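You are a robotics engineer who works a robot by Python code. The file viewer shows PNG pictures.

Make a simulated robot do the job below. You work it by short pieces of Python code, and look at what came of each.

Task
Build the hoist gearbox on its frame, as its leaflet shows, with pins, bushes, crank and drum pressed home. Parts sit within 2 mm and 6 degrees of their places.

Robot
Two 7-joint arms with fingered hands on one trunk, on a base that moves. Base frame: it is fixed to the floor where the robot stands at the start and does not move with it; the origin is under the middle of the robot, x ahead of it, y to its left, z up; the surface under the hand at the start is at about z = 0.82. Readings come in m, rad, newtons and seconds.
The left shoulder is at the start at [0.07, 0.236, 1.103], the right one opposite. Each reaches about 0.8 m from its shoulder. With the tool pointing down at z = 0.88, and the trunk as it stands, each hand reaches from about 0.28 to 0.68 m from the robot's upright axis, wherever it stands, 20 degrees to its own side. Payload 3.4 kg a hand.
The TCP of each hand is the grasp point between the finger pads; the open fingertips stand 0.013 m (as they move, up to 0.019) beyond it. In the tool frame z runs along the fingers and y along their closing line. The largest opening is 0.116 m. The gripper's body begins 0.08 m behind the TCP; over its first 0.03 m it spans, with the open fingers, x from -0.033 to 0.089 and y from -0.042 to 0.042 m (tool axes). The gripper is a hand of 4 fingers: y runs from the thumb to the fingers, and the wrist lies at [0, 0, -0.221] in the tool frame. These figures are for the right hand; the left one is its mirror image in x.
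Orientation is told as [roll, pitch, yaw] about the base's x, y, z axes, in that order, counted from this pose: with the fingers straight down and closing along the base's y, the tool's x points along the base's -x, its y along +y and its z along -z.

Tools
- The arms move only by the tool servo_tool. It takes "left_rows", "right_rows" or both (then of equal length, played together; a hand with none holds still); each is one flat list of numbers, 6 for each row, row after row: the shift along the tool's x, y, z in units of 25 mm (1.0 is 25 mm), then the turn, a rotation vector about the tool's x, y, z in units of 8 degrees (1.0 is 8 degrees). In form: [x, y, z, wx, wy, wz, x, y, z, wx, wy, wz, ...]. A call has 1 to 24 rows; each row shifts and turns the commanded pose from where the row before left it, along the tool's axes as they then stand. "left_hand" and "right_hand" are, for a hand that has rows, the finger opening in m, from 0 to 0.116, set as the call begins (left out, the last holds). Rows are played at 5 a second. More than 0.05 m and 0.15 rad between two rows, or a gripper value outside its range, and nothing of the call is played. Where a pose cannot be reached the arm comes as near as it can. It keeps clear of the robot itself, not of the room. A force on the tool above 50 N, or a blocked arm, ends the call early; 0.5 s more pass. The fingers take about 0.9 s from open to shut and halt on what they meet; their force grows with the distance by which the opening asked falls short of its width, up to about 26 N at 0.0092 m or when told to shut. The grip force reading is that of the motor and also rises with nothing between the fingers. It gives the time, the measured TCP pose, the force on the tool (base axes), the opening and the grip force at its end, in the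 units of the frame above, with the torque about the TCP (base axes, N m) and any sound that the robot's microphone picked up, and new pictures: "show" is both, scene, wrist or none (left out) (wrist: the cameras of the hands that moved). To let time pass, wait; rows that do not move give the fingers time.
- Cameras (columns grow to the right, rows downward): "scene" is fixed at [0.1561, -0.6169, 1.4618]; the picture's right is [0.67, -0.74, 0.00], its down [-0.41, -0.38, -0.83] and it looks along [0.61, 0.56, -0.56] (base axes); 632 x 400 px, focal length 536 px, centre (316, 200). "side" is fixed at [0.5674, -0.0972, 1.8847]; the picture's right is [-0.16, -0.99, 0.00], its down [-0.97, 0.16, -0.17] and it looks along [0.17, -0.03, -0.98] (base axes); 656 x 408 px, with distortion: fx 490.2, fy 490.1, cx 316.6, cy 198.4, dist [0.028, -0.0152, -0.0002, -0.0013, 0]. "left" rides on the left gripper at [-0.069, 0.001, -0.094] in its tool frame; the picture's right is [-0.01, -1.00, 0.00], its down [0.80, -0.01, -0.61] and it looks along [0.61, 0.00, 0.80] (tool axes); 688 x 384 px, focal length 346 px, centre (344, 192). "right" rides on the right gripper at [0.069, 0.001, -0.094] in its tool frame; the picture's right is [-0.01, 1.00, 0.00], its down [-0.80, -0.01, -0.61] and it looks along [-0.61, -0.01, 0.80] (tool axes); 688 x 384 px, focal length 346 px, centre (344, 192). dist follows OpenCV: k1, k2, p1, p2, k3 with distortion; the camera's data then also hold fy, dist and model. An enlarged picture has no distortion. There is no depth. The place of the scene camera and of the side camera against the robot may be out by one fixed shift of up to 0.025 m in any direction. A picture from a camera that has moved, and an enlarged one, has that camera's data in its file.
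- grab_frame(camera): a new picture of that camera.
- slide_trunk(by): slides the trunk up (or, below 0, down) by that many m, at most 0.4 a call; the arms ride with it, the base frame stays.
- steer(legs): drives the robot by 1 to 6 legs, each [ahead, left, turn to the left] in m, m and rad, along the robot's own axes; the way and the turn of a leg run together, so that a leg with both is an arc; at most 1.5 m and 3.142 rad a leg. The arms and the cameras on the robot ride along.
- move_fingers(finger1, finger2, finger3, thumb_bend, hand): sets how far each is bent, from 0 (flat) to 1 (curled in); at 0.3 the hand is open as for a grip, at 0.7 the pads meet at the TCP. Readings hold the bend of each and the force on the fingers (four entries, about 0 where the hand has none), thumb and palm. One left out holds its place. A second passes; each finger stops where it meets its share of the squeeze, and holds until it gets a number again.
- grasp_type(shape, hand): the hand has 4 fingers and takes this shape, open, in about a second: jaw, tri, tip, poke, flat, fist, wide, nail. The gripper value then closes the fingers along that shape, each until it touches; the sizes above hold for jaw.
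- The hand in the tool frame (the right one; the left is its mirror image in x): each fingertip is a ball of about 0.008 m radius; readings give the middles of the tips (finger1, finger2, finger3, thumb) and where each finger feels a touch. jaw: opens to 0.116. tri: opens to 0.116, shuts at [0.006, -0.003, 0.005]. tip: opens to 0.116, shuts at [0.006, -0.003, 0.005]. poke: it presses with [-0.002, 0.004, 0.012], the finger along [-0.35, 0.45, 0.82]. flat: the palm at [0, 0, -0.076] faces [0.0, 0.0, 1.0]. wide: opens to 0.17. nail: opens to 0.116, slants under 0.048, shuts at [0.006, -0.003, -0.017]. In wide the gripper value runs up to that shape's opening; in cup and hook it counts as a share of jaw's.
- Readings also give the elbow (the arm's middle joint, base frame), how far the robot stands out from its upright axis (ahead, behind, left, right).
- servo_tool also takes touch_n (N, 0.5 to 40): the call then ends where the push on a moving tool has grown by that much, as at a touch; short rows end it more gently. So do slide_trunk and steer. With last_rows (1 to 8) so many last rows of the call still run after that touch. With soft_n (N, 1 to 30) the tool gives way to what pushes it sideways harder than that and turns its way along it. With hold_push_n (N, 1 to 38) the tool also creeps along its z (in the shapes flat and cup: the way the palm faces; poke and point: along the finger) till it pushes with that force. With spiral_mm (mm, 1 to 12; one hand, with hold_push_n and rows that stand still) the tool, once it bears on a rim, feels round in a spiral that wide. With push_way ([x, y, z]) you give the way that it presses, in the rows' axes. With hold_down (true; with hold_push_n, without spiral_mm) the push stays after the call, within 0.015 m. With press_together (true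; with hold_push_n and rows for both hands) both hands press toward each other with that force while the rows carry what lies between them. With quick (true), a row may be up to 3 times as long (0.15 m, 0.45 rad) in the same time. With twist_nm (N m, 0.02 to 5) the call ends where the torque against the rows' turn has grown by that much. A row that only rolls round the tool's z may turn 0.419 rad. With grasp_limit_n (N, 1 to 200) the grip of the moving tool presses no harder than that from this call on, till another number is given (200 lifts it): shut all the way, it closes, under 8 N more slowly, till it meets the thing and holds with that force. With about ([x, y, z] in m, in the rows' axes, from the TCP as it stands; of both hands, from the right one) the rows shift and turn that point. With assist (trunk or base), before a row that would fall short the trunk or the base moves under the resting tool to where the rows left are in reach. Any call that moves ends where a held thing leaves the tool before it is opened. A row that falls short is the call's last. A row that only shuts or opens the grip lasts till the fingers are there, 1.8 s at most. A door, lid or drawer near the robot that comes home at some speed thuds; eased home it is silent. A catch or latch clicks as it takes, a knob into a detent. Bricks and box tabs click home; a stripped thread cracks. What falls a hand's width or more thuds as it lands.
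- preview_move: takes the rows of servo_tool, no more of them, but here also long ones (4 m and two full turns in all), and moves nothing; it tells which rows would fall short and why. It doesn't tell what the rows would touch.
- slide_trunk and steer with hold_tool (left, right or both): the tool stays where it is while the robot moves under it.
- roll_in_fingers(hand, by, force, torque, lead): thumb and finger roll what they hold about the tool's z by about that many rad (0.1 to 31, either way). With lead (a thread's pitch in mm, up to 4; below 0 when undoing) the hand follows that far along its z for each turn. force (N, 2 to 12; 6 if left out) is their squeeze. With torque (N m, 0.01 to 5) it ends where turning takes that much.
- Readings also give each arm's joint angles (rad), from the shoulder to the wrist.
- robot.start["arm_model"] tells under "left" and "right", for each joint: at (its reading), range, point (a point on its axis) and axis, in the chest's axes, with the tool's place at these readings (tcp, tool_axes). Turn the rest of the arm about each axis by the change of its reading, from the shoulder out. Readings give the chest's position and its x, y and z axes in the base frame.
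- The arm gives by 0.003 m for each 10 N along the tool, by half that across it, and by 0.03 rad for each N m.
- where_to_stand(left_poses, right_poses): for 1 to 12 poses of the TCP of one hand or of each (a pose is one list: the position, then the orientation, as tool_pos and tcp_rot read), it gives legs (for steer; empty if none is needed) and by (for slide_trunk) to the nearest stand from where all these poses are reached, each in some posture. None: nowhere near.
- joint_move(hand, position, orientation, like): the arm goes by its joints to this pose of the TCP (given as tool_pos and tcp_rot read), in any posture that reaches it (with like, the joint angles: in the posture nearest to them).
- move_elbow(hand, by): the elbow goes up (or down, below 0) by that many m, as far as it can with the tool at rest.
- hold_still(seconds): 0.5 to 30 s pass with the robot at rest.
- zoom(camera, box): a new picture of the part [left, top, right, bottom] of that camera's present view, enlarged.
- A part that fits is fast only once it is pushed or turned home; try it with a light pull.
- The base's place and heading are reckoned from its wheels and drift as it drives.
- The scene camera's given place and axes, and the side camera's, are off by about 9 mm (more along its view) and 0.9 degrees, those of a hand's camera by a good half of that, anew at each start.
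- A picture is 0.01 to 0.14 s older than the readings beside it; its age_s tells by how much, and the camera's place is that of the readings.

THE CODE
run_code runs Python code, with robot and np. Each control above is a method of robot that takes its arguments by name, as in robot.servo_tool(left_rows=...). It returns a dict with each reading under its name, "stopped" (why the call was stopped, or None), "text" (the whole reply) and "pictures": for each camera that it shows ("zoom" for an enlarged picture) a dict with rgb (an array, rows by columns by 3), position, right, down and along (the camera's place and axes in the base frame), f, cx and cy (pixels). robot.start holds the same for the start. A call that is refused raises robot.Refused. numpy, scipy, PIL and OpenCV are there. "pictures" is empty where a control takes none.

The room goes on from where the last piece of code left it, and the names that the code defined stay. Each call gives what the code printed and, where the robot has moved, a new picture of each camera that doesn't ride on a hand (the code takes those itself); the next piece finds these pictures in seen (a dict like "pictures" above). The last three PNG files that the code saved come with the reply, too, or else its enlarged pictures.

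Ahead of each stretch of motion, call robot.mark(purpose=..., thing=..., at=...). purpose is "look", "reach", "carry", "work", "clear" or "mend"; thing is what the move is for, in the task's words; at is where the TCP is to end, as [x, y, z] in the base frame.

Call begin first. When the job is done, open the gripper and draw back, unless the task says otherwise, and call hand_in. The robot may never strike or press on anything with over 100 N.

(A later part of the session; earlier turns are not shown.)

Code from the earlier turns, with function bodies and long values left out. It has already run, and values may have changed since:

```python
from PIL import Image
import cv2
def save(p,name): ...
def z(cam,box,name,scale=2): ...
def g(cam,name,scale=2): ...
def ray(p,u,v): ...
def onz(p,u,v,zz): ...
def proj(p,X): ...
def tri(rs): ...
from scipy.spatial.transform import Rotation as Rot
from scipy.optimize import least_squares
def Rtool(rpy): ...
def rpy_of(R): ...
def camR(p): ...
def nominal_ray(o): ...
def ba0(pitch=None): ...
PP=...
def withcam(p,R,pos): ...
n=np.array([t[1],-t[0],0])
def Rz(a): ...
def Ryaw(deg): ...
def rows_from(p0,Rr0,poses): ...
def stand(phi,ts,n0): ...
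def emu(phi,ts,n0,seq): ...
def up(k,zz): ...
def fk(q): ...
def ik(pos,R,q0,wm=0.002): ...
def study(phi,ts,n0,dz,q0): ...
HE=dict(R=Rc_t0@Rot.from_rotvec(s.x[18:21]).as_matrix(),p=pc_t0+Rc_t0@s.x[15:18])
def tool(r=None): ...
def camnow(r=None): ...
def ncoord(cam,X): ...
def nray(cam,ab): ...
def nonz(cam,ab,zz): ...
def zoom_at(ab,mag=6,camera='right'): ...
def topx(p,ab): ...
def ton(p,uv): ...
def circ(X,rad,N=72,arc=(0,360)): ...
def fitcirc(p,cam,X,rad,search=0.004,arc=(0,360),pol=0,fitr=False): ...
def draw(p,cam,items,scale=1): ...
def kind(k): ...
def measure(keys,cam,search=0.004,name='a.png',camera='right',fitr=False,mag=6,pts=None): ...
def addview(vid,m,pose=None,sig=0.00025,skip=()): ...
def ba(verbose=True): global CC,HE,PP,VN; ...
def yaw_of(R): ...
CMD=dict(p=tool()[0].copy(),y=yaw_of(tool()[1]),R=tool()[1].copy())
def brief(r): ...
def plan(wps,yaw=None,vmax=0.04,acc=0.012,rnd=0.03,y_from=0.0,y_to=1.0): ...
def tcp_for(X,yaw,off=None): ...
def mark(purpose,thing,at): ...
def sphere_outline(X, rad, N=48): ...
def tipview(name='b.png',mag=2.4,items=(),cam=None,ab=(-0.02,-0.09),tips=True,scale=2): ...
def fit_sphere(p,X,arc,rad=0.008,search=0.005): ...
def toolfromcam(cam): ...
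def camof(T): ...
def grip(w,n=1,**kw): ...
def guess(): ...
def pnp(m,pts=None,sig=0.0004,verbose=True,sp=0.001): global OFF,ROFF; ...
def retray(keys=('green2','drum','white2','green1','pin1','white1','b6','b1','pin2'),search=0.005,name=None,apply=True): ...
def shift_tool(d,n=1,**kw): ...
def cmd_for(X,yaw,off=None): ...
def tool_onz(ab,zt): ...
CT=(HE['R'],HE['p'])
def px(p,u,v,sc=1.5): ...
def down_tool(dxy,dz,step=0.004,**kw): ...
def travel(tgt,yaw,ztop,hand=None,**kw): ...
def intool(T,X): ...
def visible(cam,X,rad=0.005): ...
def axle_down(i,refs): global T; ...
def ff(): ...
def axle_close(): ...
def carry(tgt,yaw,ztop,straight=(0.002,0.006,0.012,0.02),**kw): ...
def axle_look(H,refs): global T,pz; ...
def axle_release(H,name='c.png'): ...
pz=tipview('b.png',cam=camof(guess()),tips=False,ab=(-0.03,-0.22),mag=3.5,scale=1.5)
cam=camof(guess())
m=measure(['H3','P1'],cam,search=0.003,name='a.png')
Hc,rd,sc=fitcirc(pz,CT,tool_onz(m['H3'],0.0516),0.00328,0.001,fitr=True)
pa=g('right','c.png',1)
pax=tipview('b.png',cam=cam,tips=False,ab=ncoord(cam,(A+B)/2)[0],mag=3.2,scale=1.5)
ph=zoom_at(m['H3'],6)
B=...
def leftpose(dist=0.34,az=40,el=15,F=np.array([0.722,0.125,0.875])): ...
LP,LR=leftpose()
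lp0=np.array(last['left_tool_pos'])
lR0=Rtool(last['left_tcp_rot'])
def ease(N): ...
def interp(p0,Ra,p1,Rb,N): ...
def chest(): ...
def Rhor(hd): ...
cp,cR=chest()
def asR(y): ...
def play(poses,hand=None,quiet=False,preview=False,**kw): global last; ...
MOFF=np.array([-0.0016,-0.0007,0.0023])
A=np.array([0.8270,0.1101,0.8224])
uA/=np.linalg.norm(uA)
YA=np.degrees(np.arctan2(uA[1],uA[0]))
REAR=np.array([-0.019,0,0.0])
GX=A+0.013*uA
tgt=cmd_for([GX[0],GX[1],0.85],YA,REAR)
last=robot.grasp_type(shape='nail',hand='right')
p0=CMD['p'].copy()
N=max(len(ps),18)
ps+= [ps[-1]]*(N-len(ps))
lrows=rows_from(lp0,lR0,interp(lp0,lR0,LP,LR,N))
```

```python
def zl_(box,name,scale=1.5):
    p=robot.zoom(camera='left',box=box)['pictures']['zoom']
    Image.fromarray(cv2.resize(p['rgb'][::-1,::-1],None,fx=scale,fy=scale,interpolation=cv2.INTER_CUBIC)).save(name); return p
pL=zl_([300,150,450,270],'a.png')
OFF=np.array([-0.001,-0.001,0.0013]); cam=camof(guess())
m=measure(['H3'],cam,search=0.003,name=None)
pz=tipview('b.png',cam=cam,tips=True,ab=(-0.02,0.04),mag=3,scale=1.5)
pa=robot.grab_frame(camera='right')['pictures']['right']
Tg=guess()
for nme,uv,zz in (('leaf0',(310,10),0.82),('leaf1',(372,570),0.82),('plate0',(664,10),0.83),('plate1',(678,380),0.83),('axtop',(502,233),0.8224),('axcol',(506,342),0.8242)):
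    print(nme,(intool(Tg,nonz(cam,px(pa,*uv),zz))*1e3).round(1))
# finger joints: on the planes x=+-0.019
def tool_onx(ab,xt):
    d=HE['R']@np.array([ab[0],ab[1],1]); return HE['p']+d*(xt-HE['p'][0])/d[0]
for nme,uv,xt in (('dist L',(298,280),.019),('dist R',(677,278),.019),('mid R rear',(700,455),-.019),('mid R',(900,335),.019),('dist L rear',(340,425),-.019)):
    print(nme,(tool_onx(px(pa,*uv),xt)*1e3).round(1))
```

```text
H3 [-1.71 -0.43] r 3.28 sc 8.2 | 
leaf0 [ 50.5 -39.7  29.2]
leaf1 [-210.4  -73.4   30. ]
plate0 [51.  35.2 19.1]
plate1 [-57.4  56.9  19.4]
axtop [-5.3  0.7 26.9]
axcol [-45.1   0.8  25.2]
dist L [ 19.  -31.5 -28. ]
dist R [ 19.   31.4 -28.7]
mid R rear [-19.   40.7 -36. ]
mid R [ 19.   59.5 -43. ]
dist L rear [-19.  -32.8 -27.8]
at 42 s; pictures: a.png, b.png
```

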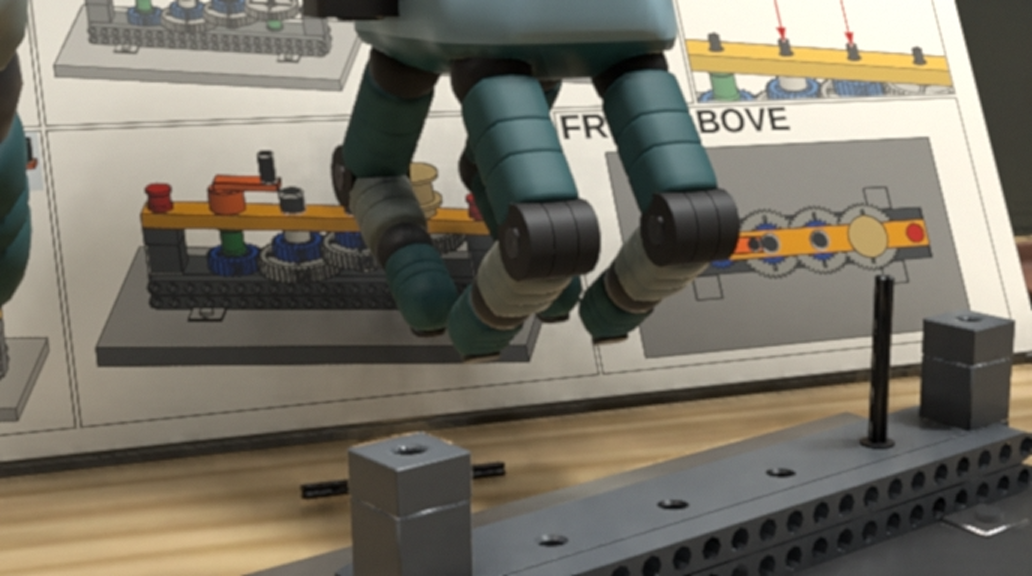

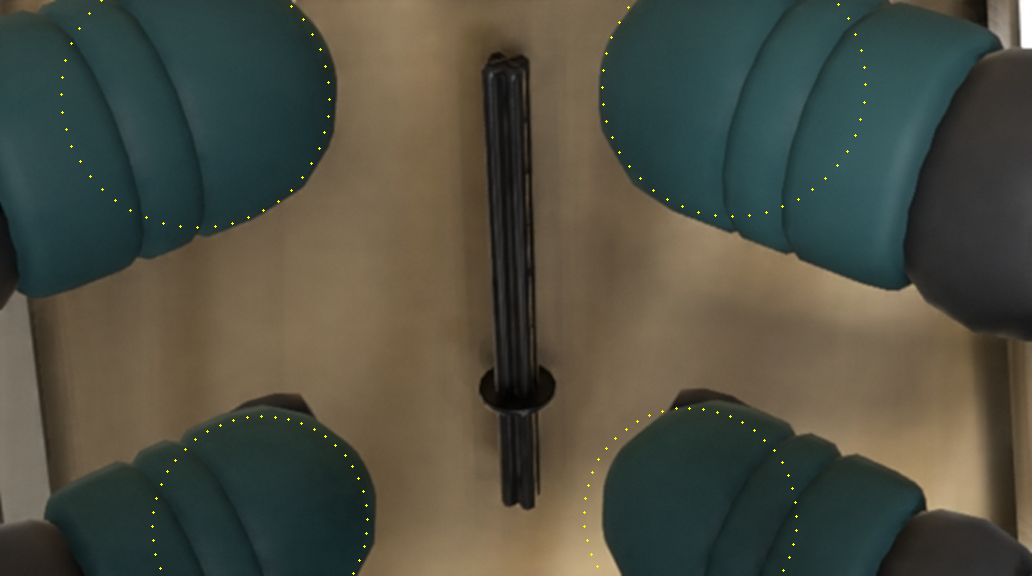

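```python
def move_point(off,d,yaw,n):
    # move so that tool point 'off' shifts by world d while yaw changes
    X0=CMD['p']+CMD['R']@off; y0=CMD['y']; out=[]
    for k in ease(n):
        k2=min(1,k*1.6); y=y0+(yaw-y0)*k2; out.append((X0+np.array([d[0]*k2,d[1]*k2,d[2]*k])-Ryaw(y)@off,y))
    return out
d=CMD['R']@np.array([0,0.004,0]); d[2]=-0.033
play(move_point(REAR,d,YA-4,6),touch_n=4)
if not last['stopped']:
    grip(None,n=4,hold_push_n=3)
tipview('b.png',tips=False,ab=(-0.02,0.12),mag=2,scale=1.5)
```

```text
clock: 44.2 ; tool_pos: [0.8199, 0.1049, 0.8153] ; tcp_rot: [0.0, -0.004, 1.353] ; force: [-0.1, 0.1, 0.1] ; moment: [-0.04, -0.01, 0.03] ; width: 0.0161 ; grasp_force: 0.0 ; finger forces: [0.1, 0.0, 0.0, 0.1, 0.1, 0.0] ; fingertips: [[0.0188, 0.0162, -0.0165], [-0.0189, 0.0151, -0.017], [-0.0191, -0.0174, -0.0172], [0.0188, -0.0166, -0.017]] ; joint angles: [1.292, 0.623, -1.281, 1.07, 1.312, -1.564, -1.805] ; right joints allow a turn about the tool's z of: [4.887, -1.222]
meas-cmd [-1.3 -0.6  0.3] [ 4. -1.  4.]
clock: 45.4 ; tool_pos: [0.8192, 0.1043, 0.8127] ; tcp_rot: [0.0, -0.002, 1.353] ; force: [-0.1, 0.3, 1.9] ; mean force: [-0.17, 0.01, 0.22] ; moment: [-0.02, 0.04, 0.0] ; width: 0.0161 ; grasp_force: 0.1 ; finger forces: [1.4, 0.1, 0.0, 0.0, 0.4, 0.0] ; fingertips: [[0.0188, 0.0162, -0.0165], [-0.0189, 0.0151, -0.017], [-0.0191, -0.0174, -0.0172], [0.0188, -0.0166, -0.017]] ; touch: [[0.0191, 0.0338, -0.0203], -, -, -] ; joint angles: [1.286, 0.621, -1.281, 1.066, 1.311, -1.557, -1.806] ; right joints allow a turn about the tool's z of: [4.887, -1.222]
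meas-cmd [-2.  -1.2 -2.3] [ 2. -0.  4.]
at 45 s; pictures: scene, side, b.png
```

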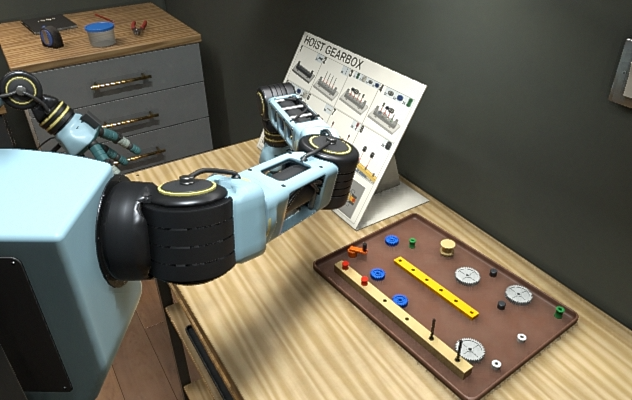

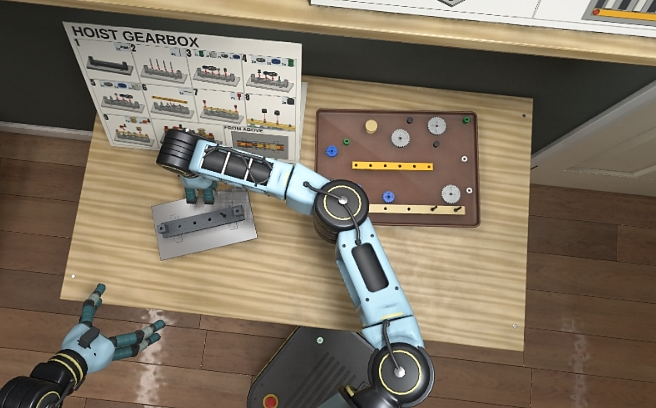

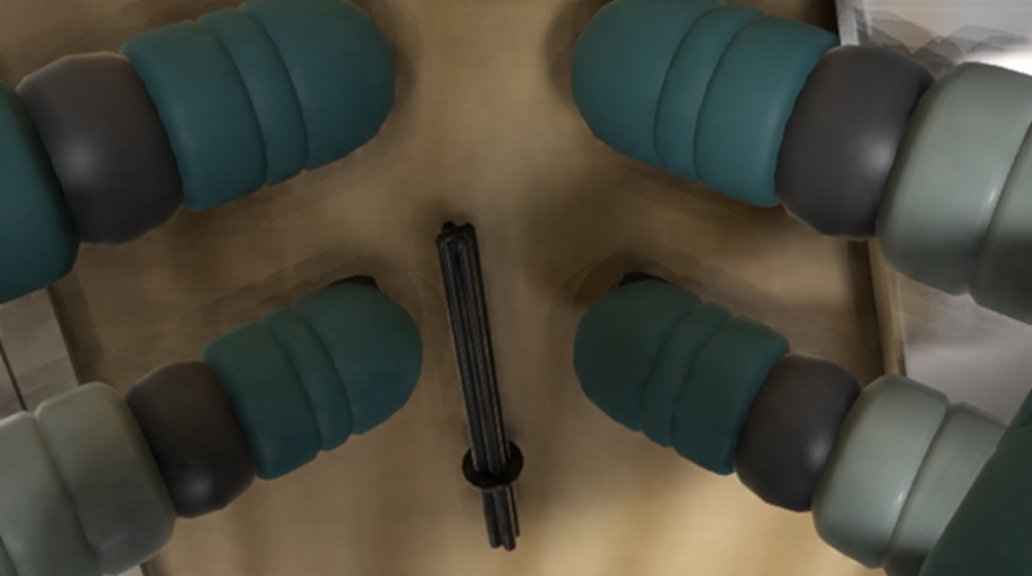

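```python
def resync(zoff):
    CMD['p'][2]=tool()[0][2]-zoff
resync(0.0005)
d=CMD['R']@np.array([0,-0.001,0])
play([(CMD['p']+d,CMD['y'])]*6,hand=0.012,hold_push_n=3); resync(0.001)
tipview('b.png',tips=False,ab=(-0.04,0.14),mag=3.5,scale=1.2)
pL=zl_([350,150,450,200],'a.png',1.2)
```

```text
clock: 47.2 ; tool_pos: [0.8197, 0.1041, 0.8123] ; tcp_rot: [-0.002, -0.002, 1.353] ; force: [-0.4, -0.6, 3.4] ; mean force: [-0.56, -0.16, 2.95] ; moment: [-0.03, 0.03, 0.0] ; width: 0.0118 ; grasp_force: 0.1 ; finger forces: [1.2, 0.4, 0.1, 0.1, 2.5, 0.0] ; fingertips: [[0.0192, 0.014, -0.0172], [-0.0191, 0.0139, -0.017], [-0.0195, -0.0141, -0.0173], [0.0186, -0.0138, -0.0168]] ; touch: [[0.0203, 0.0339, -0.0195], [-0.0171, 0.011, -0.0082], -, [0.0168, -0.0107, -0.0084]] ; joint angles: [1.285, 0.62, -1.281, 1.059, 1.309, -1.557, -1.808] ; right joints allow a turn about the tool's z of: [4.887, -1.047]
meas-cmd [-2.4 -1.2  0.1] [ 2. -2.  4.]
at 47 s; pictures: scene, side, b.png, a.png
```

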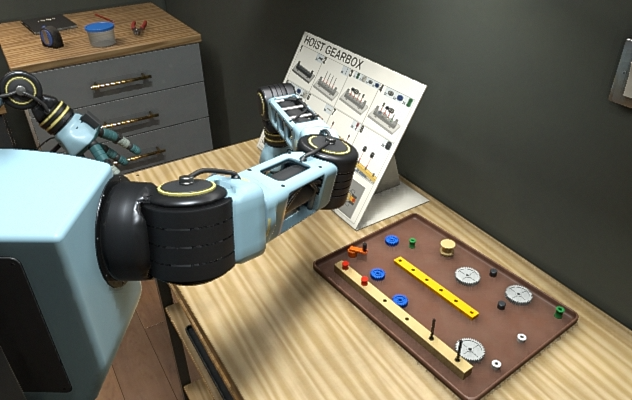

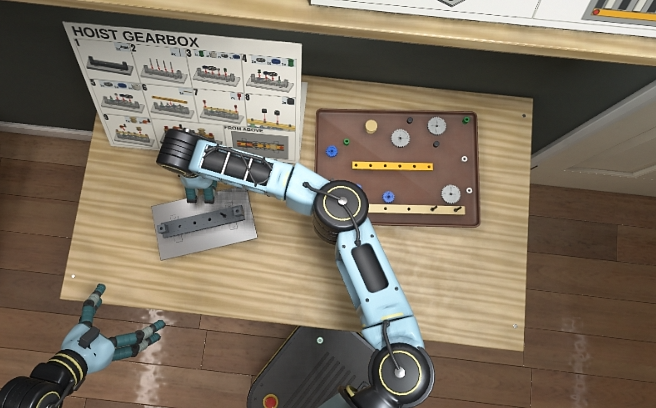

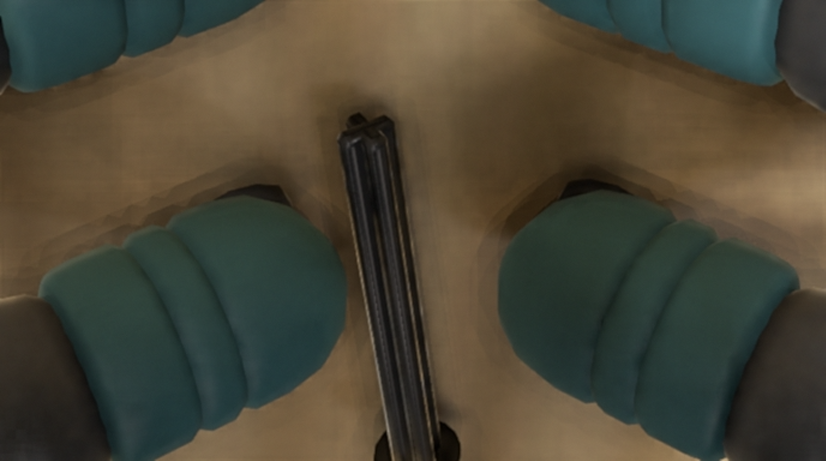

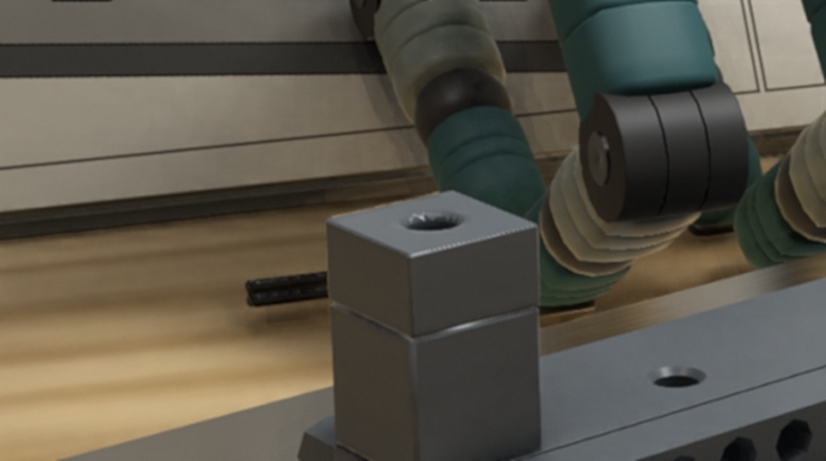

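```python
grip(0.0,n=5,grasp_limit_n=5,hold_push_n=3); resync(0.001)
pz=tipview('b.png',tips=False,ab=(-0.04,0.17),mag=3.2,scale=1.5)
```

```text
clock: 48.5 ; tool_pos: [0.8208, 0.1036, 0.8114] ; tcp_rot: [0.0, -0.004, 1.353] ; force: [0.6, 0.4, 1.5] ; mean force: [0.25, 0.04, 2.19] ; moment: [0.01, 0.0, 0.03] ; width: 0.0 ; grasp_force: 5.4 ; finger forces: [0.0, 2.8, 3.4, 0.0, 0.1, 0.0] ; fingertips: [[0.0192, 0.0062, -0.0191], [-0.0186, 0.007, -0.019], [-0.0193, -0.0064, -0.0186], [0.0191, -0.0071, -0.0186]] ; touch: [-, [-0.0199, 0.0028, -0.0123], [-0.0176, -0.0008, -0.013], -] ; joint angles: [1.285, 0.621, -1.281, 1.061, 1.309, -1.553, -1.81] ; right joints allow a turn about the tool's z of: [4.887, -1.047]
meas-cmd [-1.3 -1.7  0.1] [ 4. -1.  4.]
at 49 s; pictures: scene, side, b.png
```

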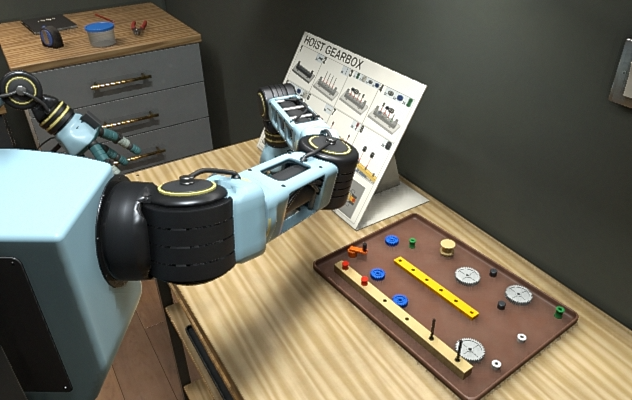

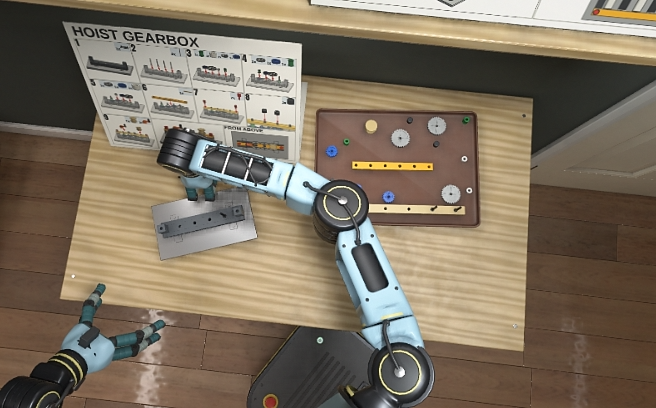

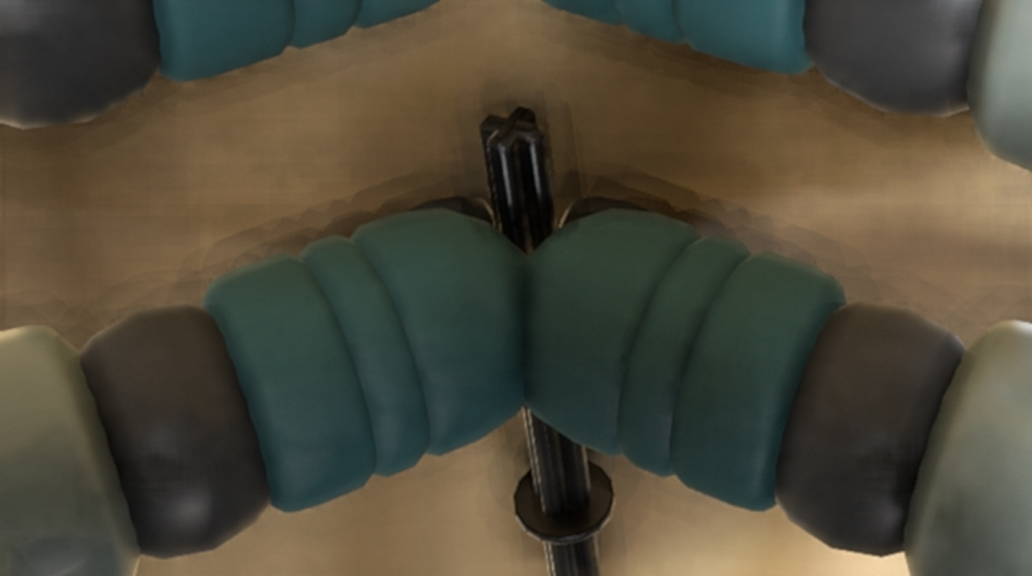

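```python
grip(0.0,n=4,grasp_limit_n=10,hold_push_n=3); resync(0.001)
pz=tipview('a.png',tips=False,ab=(-0.04,0.19),mag=3,scale=1.2)
print(last['right_touch'] if 'right_touch' in last else None)
```

```text
clock: 49.5 ; tool_pos: [0.8211, 0.1036, 0.8111] ; tcp_rot: [0.0, -0.004, 1.353] ; force: [-0.3, -0.2, 3.2] ; mean force: [0.12, 0.11, 2.38] ; moment: [0.07, -0.02, 0.02] ; width: 0.0 ; grasp_force: 4.6 ; finger forces: [0.0, 3.5, 3.7, 0.1, 0.1, 0.0] ; fingertips: [[0.0192, 0.0062, -0.0191], [-0.0186, 0.007, -0.019], [-0.0193, -0.0064, -0.0186], [0.0191, -0.0071, -0.0186]] ; touch: [-, [-0.0204, 0.0024, -0.014], [-0.0182, -0.001, -0.0137], -] ; joint angles: [1.283, 0.62, -1.281, 1.058, 1.309, -1.552, -1.812] ; right joints allow a turn about the tool's z of: [4.887, -1.047]
meas-cmd [-1.  -1.7  0.7] [ 4. -1.  4.]
[None, [-0.0204, 0.0024, -0.014], [-0.0182, -0.001, -0.0137], None]
at 50 s; pictures: scene, side, a.png
```

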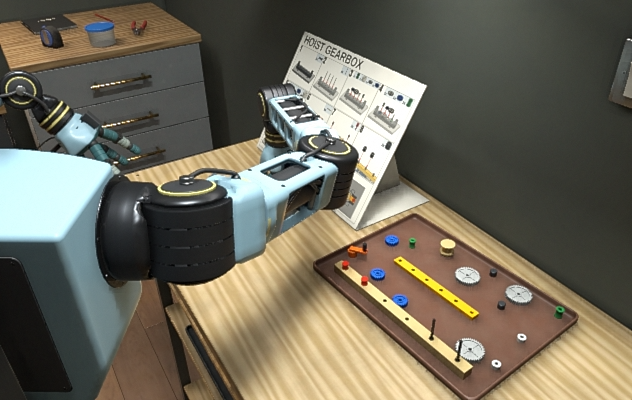

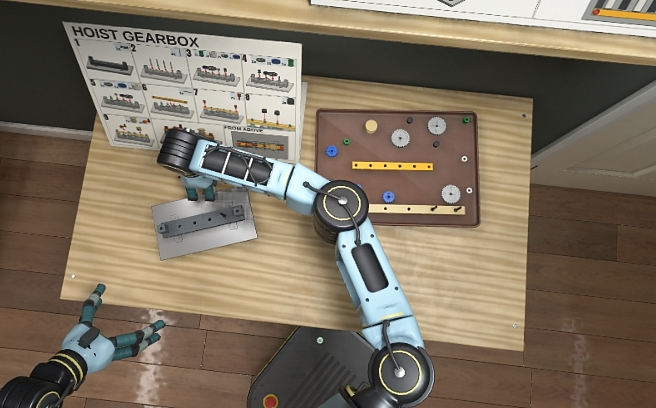

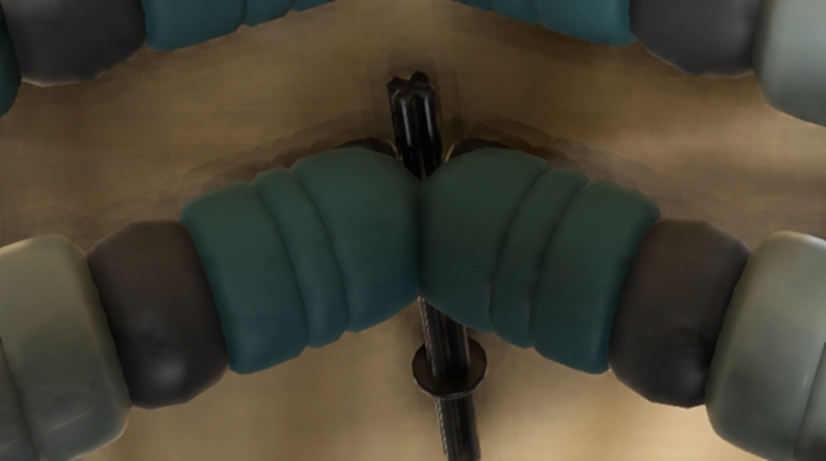

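```python
p0=CMD['p'].copy()
play([(p0+[0,0,dz],CMD['y']) for dz in (0.004,0.012,0.020)])
pz=tipview('a.png',tips=False,ab=(-0.04,0.17),mag=2.6,scale=1.4)
pL=zl_([350,150,450,210],'b.png',1.2)
```

```text
clock: 50.7 ; tool_pos: [0.8199, 0.1037, 0.8302] ; tcp_rot: [0.0, -0.004, 1.353] ; force: [-0.2, 0.0, -0.4] ; moment: [0.01, 0.02, 0.03] ; width: 0.0 ; grasp_force: 10.4 ; finger forces: [0.1, 6.0, 6.2, 0.0, 0.0, 0.0] ; fingertips: [[0.0187, 0.0047, -0.0192], [-0.0192, 0.0055, -0.0184], [-0.0191, -0.0051, -0.0185], [0.019, -0.0069, -0.019]] ; touch: [-, [-0.0181, 0.0033, -0.011], [-0.0181, -0.0021, -0.0112], -] ; joint angles: [1.309, 0.628, -1.267, 1.08, 1.314, -1.593, -1.803] ; right joints allow a turn about the tool's z of: [4.887, -1.222]
meas-cmd [-2.2 -1.6  0.1] [ 4. -1.  4.]
at 51 s; pictures: scene, side, a.png, b.png
```

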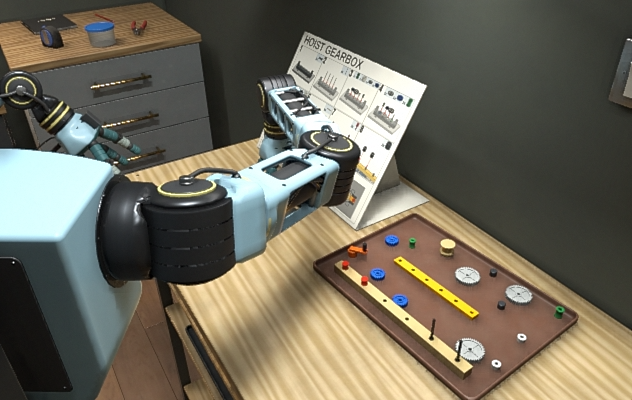

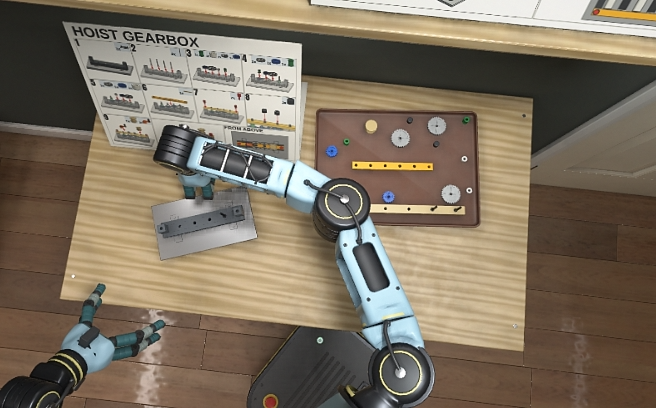

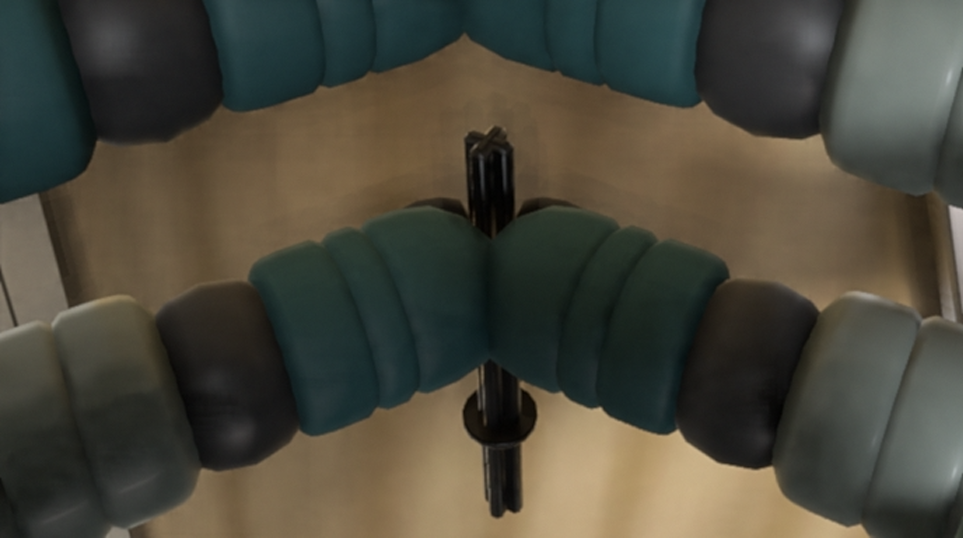

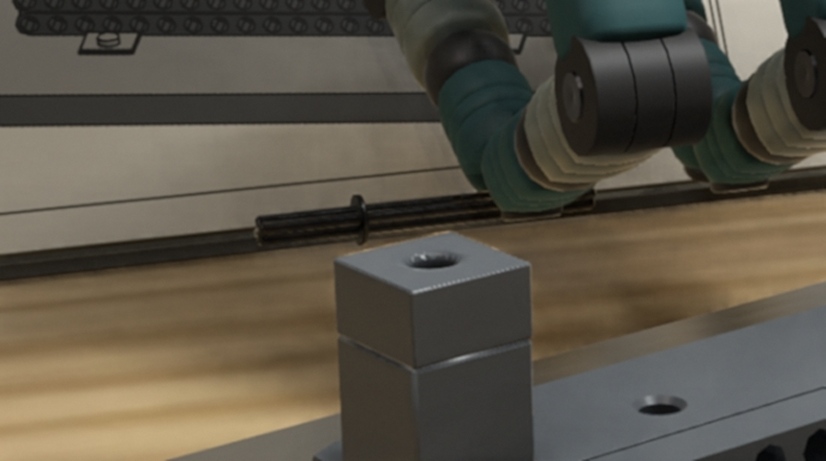

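```python
pzN=pz
def zl_at(X,name=None,mag=6,scale=1.5,items=(),cam=None):
    cam=cam or LC; p=zoom_at(ncoord(cam,X)[0],mag,'left')
    im=draw(p,cam,items,scale)[::-1,::-1]
    if name: Image.fromarray(im).save(name)
    return p
def lpx(p,u,v,sc=1.5):
    H,W=p['rgb'].shape[:2]; return ton(p,(W-1-((u+.5)/sc-.5),H-1-((v+.5)/sc-.5)))
pl=robot.grab_frame(camera='left')['pictures']['left']; LC=(camR(pl),np.array(pl['position'])); LC0=LC
pL1=zl_at(PP['H1']+[0,0,0.008],'a.png',scale=2)
pL2=zl_at(PP['H4']+[0,0,0.018],'b.png',scale=2)
print(LC[1],{k:(PP[k]*1e3).round(2) for k in ('P1','H1','H4','P2')})
```

```text
[0.4697 0.3369 0.9639] {'P1': array([718.09, 201.03, 871.7 ]), 'H1': array([719.7 , 169.09, 847.12]), 'H4': array([724.53,  73.22, 847.14]), 'P2': array([726.15,  41.26, 871.72])}
at 51 s; pictures: a.png, b.png
```

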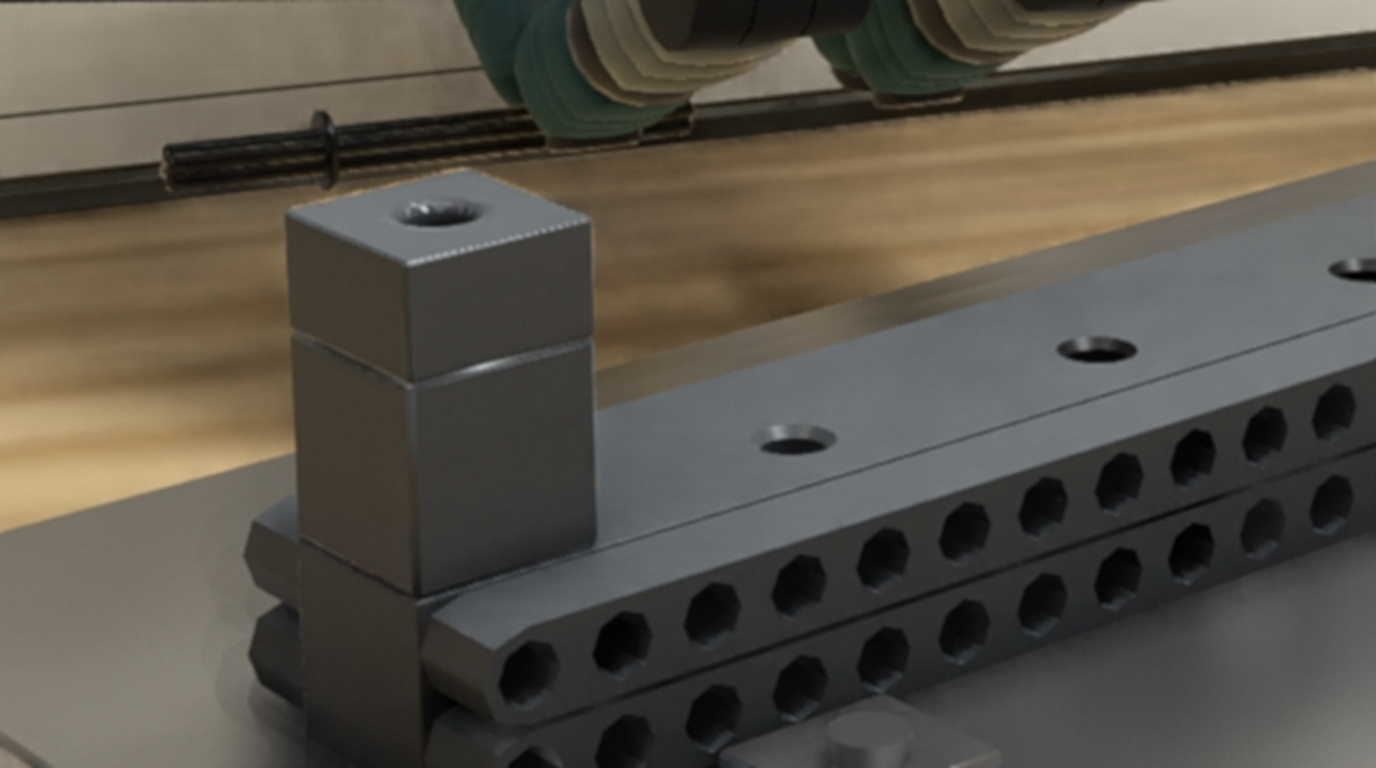

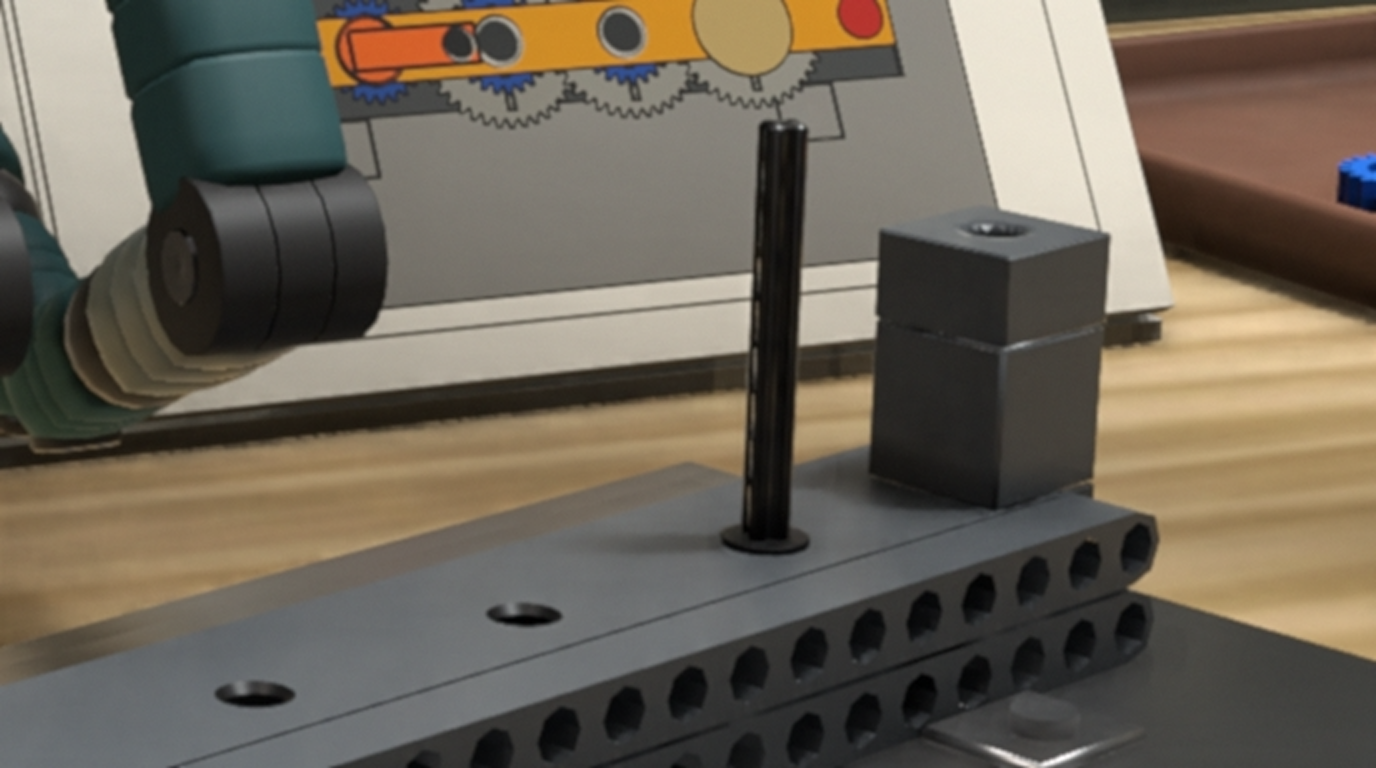

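```python
E=(PP['H1']-PP['H4'])*[1,1,0]; E/=np.linalg.norm(E); Wd=np.array([-E[1],E[0],0]); ZF=0.84713; UP=np.array([0,0,1.])
for k in ('H1','H2','H3','H4'): PP[k][2]=ZF
def corner(P_,a_,b_,h): return np.array([PP[P_][0],PP[P_][1],ZF+h])+0.008*(a_*E+b_*Wd)
Lobs=[(pL1,(285,213),('P1',1,-1,1)),(pL1,(409,264),('P1',1,1,1)),(pL1,(592,218),('P1',-1,1,1)),(pL1,(467,168),('P1',-1,-1,1)),(pL1,(420,598),('P1',1,1,0)),(pL1,(596,543),('P1',-1,1,0)),(pL1,(298,539),('P1',1,-1,0)),
(pL1,(795,439),'H1'),(pL1,(1097,348),'H2'),(pL2,(523,614),'H3'),(pL2,(255,693),'H2'),(pL2,(879,231),('P2',1,-1,1)),(pL2,(1010,258),('P2',1,1,1)),(pL2,(1110,233),('P2',-1,1,1)),(pL2,(985,207),('P2',-1,-1,1)),(pL2,(997,506),('P2',1,1,0)),(pL2,(869,473),('P2',1,-1,0)),(pL2,(1093,481),('P2',-1,1,0))]
def fL(x):
    c_=(LC0[0]@Rot.from_rotvec(x[3:6]).as_matrix(),LC0[1]+x[:3]); r=[]
    for p,uv,k in Lobs:
        X=PP[k] if isinstance(k,str) else corner(k[0],k[1],k[2],k[3]*x[6]); r+=list((ncoord(c_,X)[0]-lpx(p,*uv,sc=2))*4150/1.5)
    return np.array(r+list(x[:3]/0.005)+list(x[3:6]/0.01))
s=least_squares(fL,[0]*6+[0.025],x_scale=1e-3); print((s.x*1e3).round(2),(s.fun*1.5).round(0))
LC=(LC0[0]@Rot.from_rotvec(s.x[3:6]).as_matrix(),LC0[1]+s.x[:3])
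def on_vertical(cam,ab,X):
    # point on the ray nearest to the vertical through X: returns z and sideways miss
    o,d=nray(cam,ab); k=((X-o)[:2]@d[:2])/(d[:2]@d[:2]); Q=o+k*d; side=np.array([d[1],-d[0]])/np.linalg.norm(d[:2]); return Q[2],(Q-X)[:2]@side
print('collar',on_vertical(LC,lpx(pL2,765,536,2),PP['H4']),'top',on_vertical(LC,lpx(pL2,783,124,2),PP['H4']))
# axle in the tool from both cameras
Tg=(tool()[0]+[0.0012,0.0005,0],tool()[1]); camg=camof(Tg)
for nme,uvr,uvl in (('stub',(503,509),(170,168)),('collar',(500,417),(325,150)),('top',(489,140),(690,118))):
    X,e=tri([nray(camg,px(pzN,*uvr,sc=1.4)),nray(LC,lpx(pL1,*uvl,sc=2))]); print(nme,(intool(Tg,X)*1e3).round(1),np.round(np.array(e)*1e3,2))
STUB=np.array([-0.0605,0.0005,-0.012]); HD=40; RH=Rhor(HD)
OFF=np.array([-0.0005,-0.0007,0.002])
def path_R(wps,R1,off,N,r_from=0.15,r_to=0.9):
    # tool point 'off' follows the waypoints (command frame), orientation slerps
    sav=CMD['p']; CMD['p']=sav+CMD['R']@off; y_=CMD['y']; CMD['y']=0
    dense=np.array([CMD['p']]+[q for q,_ in plan(wps,None,vmax=0.008,acc=0.008)]); CMD['p']=sav; CMD['y']=y_
    rv=Rot.from_matrix(CMD['R'].T@R1).as_rotvec(); out=[]; ii=np.linspace(0,1,len(dense))
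    for k in ease(N):
        R=CMD['R']@Rot.from_rotvec(rv*np.clip((k-r_from)/(r_to-r_from),0,1)).as_matrix()
        out.append((np.array([np.interp(k,ii,dense[:,j]) for j in range(3)])-R@off,R))
    return out
s0=CMD['p']+CMD['R']@STUB; e1=PP['H1']+[0,0,0.010]-OFF
ps=path_R([[s0[0]-0.01,s0[1],0.915],[e1[0],e1[1],0.915],e1],RH,STUB,24,0.12,0.86)
print(np.abs(np.array(rows_from(CMD['p'],CMD['R'],ps)).reshape(-1,6)).max(0)); play(ps,preview=True)
for q,R in ps[1::2]: print((q+R@STUB).round(3),(q+R@[-0.03,0.055,-0.045]).round(3),(q+R@[-0.03,-0.055,-0.045]).round(3),(q+R@[-0.06,0,-0.11]).round(3))
```

```text
[-3.31  6.74 -0.33  1.63 14.04 -2.79 24.99] [ 2.  1.  5. -1. -1. -1. -3. -2.  2. -1. -6.  0. -1.  4.  1.  1. -0. -0.
 -1.  1. -0.  1.  2.  2.  1.  0. -3.  0.  3.  2.  2. -5.  3. -2. -5.  1.
 -1.  2. -0.  0.  2. -0.]
collar (np.float64(0.8476941331831834), np.float64(-4.9682493500375056e-05)) top (np.float64(0.8869687712481649), np.float64(0.000142441667168863))
stub [-63.    0.4 -10.8] [0.39 0.39]
collar [-46.8   0.4 -10.3] [0. 0.]
top [-7.2  0.5 -9. ] [0.09 0.09]
[0.38207159 0.38639389 0.54592044 0.96673621 0.32626124 0.96673621]
24 rows: every row is in reach
[0.834 0.164 0.852] [0.774 0.147 0.885] [0.881 0.122 0.885] [0.834 0.164 0.95 ]
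[0.832 0.164 0.866] [0.772 0.147 0.899] [0.879 0.122 0.899] [0.832 0.164 0.964]
[0.829 0.164 0.884] [0.768 0.138 0.909] [0.877 0.135 0.928] [0.813 0.172 0.98 ]
[0.822 0.165 0.903] [0.765 0.127 0.92 ] [0.864 0.153 0.96 ] [0.783 0.178 0.992]
[0.804 0.166 0.914] [0.754 0.116 0.924] [0.831 0.172 0.98 ] [0.742 0.177 0.989]
[0.78  0.167 0.915] [0.744 0.107 0.923] [0.788 0.188 0.983] [0.7   0.169 0.972]
[0.757 0.168 0.915] [0.735 0.101 0.925] [0.742 0.198 0.978] [0.667 0.154 0.952]
[0.735 0.169 0.912] [0.728 0.101 0.928] [0.698 0.2   0.965] [0.645 0.136 0.931]
[0.722 0.17  0.897] [0.726 0.104 0.922] [0.669 0.196 0.936] [0.639 0.117 0.903]
[0.72  0.17  0.879] [0.73  0.107 0.91 ] [0.659 0.191 0.91 ] [0.645 0.107 0.88 ]
[0.72  0.17  0.865] [0.73  0.107 0.895] [0.659 0.191 0.895] [0.645 0.107 0.865]
[0.72  0.17  0.855] [0.73  0.107 0.886] [0.659 0.191 0.886] [0.645 0.107 0.856]
at 51 s; pictures: scene, side
```

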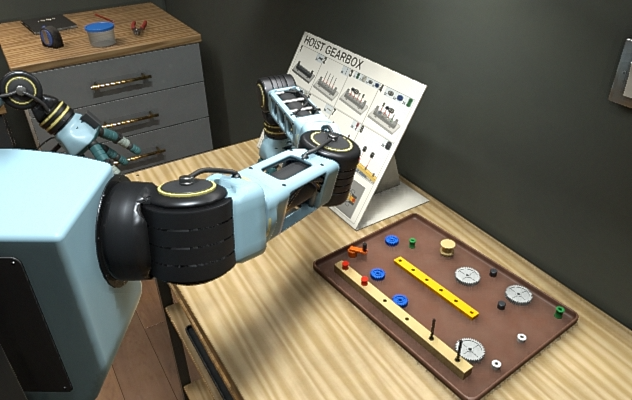

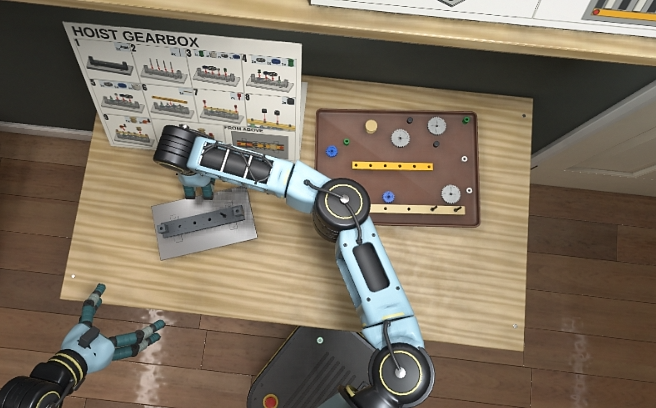

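```python
STUB=np.array([-0.062,0.0004,-0.011]); s0=CMD['p']+CMD['R']@STUB; e1=PP['H1']+[0,0,0.011]-OFF
ps=path_R([[s0[0]-0.01,s0[1],0.915],[e1[0],e1[1],0.915],e1],RH,STUB,24,0.12,0.86)
mark('mend','axle 2',ps[-1][0]-[0,0,0.02])
play(ps)
pL1=zl_at(PP['H1']+[0,0,0.022],'a.png',scale=2,items=[(PP['H1'],0.0033,(255,0,255))])
pz=tipview('b.png',cam=camnow(),tips=False,items=[(PP['H1'],0.0033,(255,0,255))],ab=(-0.03,0.32),mag=3,scale=2)
```

```text
Traceback (most recent call last):
  File "code52", line 5, in <module>
    play(ps)
    ~~~~^^^^
  File "code43", line 11, in play
    last=robot.servo_tool(right_rows=rows[i:i+144],**kw)
Refused: row 6 steps farther than a row can; nothing moved
at 51 s; pictures: scene, side
```

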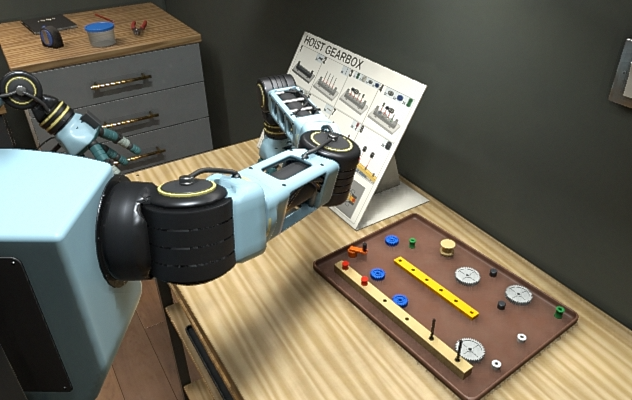

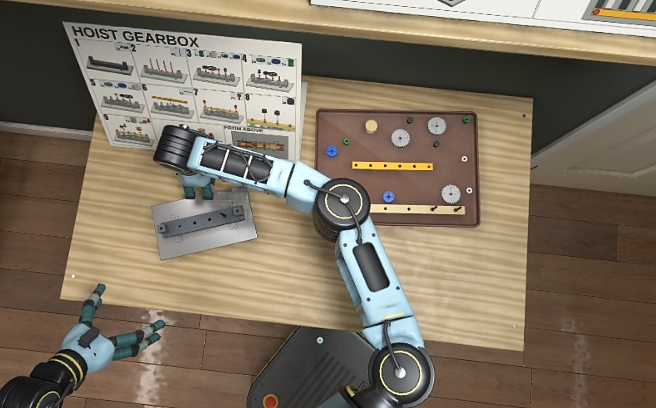

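```python
ps=path_R([[s0[0]-0.01,s0[1],0.915],[e1[0],e1[1],0.915],e1],RH,STUB,32,0.12,0.86)
rr=np.array(rows_from(CMD['p'],CMD['R'],ps)).reshape(-1,6); print(np.linalg.norm(rr[:,3:],axis=1).max()*8)
print([ (q+R@[0,0,-0.221]).round(2).tolist() for q,R in ps[3::4]])
assert np.linalg.norm(rr[:,3:],axis=1).max()*8<8.55
play(ps)
pL1=zl_at(PP['H1']+[0,0,0.022],'a.png',scale=2,items=[(PP['H1'],0.0033,(255,0,255))])
pz=tipview('b.png',cam=camnow(),tips=False,items=[(PP['H1'],0.0033,(255,0,255))],ab=(-0.03,0.32),mag=3,scale=2)
```

```text
8.439293591793694
[[0.82, 0.11, 1.07], [0.79, 0.12, 1.09], [0.72, 0.14, 1.11], [0.63, 0.13, 1.07], [0.57, 0.1, 1.03], [0.55, 0.05, 0.97], [0.56, 0.04, 0.93], [0.56, 0.04, 0.92]]
clock: 58.4 ; tool_pos: [0.7268, 0.1766, 0.9163] ; tcp_rot: [-0.751, 1.569, 3.089] ; force: [0.7, -0.6, 0.6] ; moment: [0.01, 0.0, 0.0] ; width: 0.0 ; grasp_force: 9.8 ; finger forces: [0.1, 6.1, 6.4, 0.0, 0.0, 0.0] ; fingertips: [[0.0187, 0.0047, -0.0192], [-0.0196, 0.0055, -0.0189], [-0.0191, -0.0051, -0.0185], [0.019, -0.0069, -0.019]] ; touch: [-, [-0.0175, 0.0017, -0.011], [-0.0186, -0.0019, -0.0112], -] ; joint angles: [1.639, 0.723, -2.288, 2.094, -0.391, -1.484, -2.538] ; right joints allow a turn about the tool's z of: [6.283, -0.698]
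meas-cmd [-1.6 -0.6 -1.8] [0. 2. 0.]
at 58 s; pictures: scene, side, a.png, b.png
```

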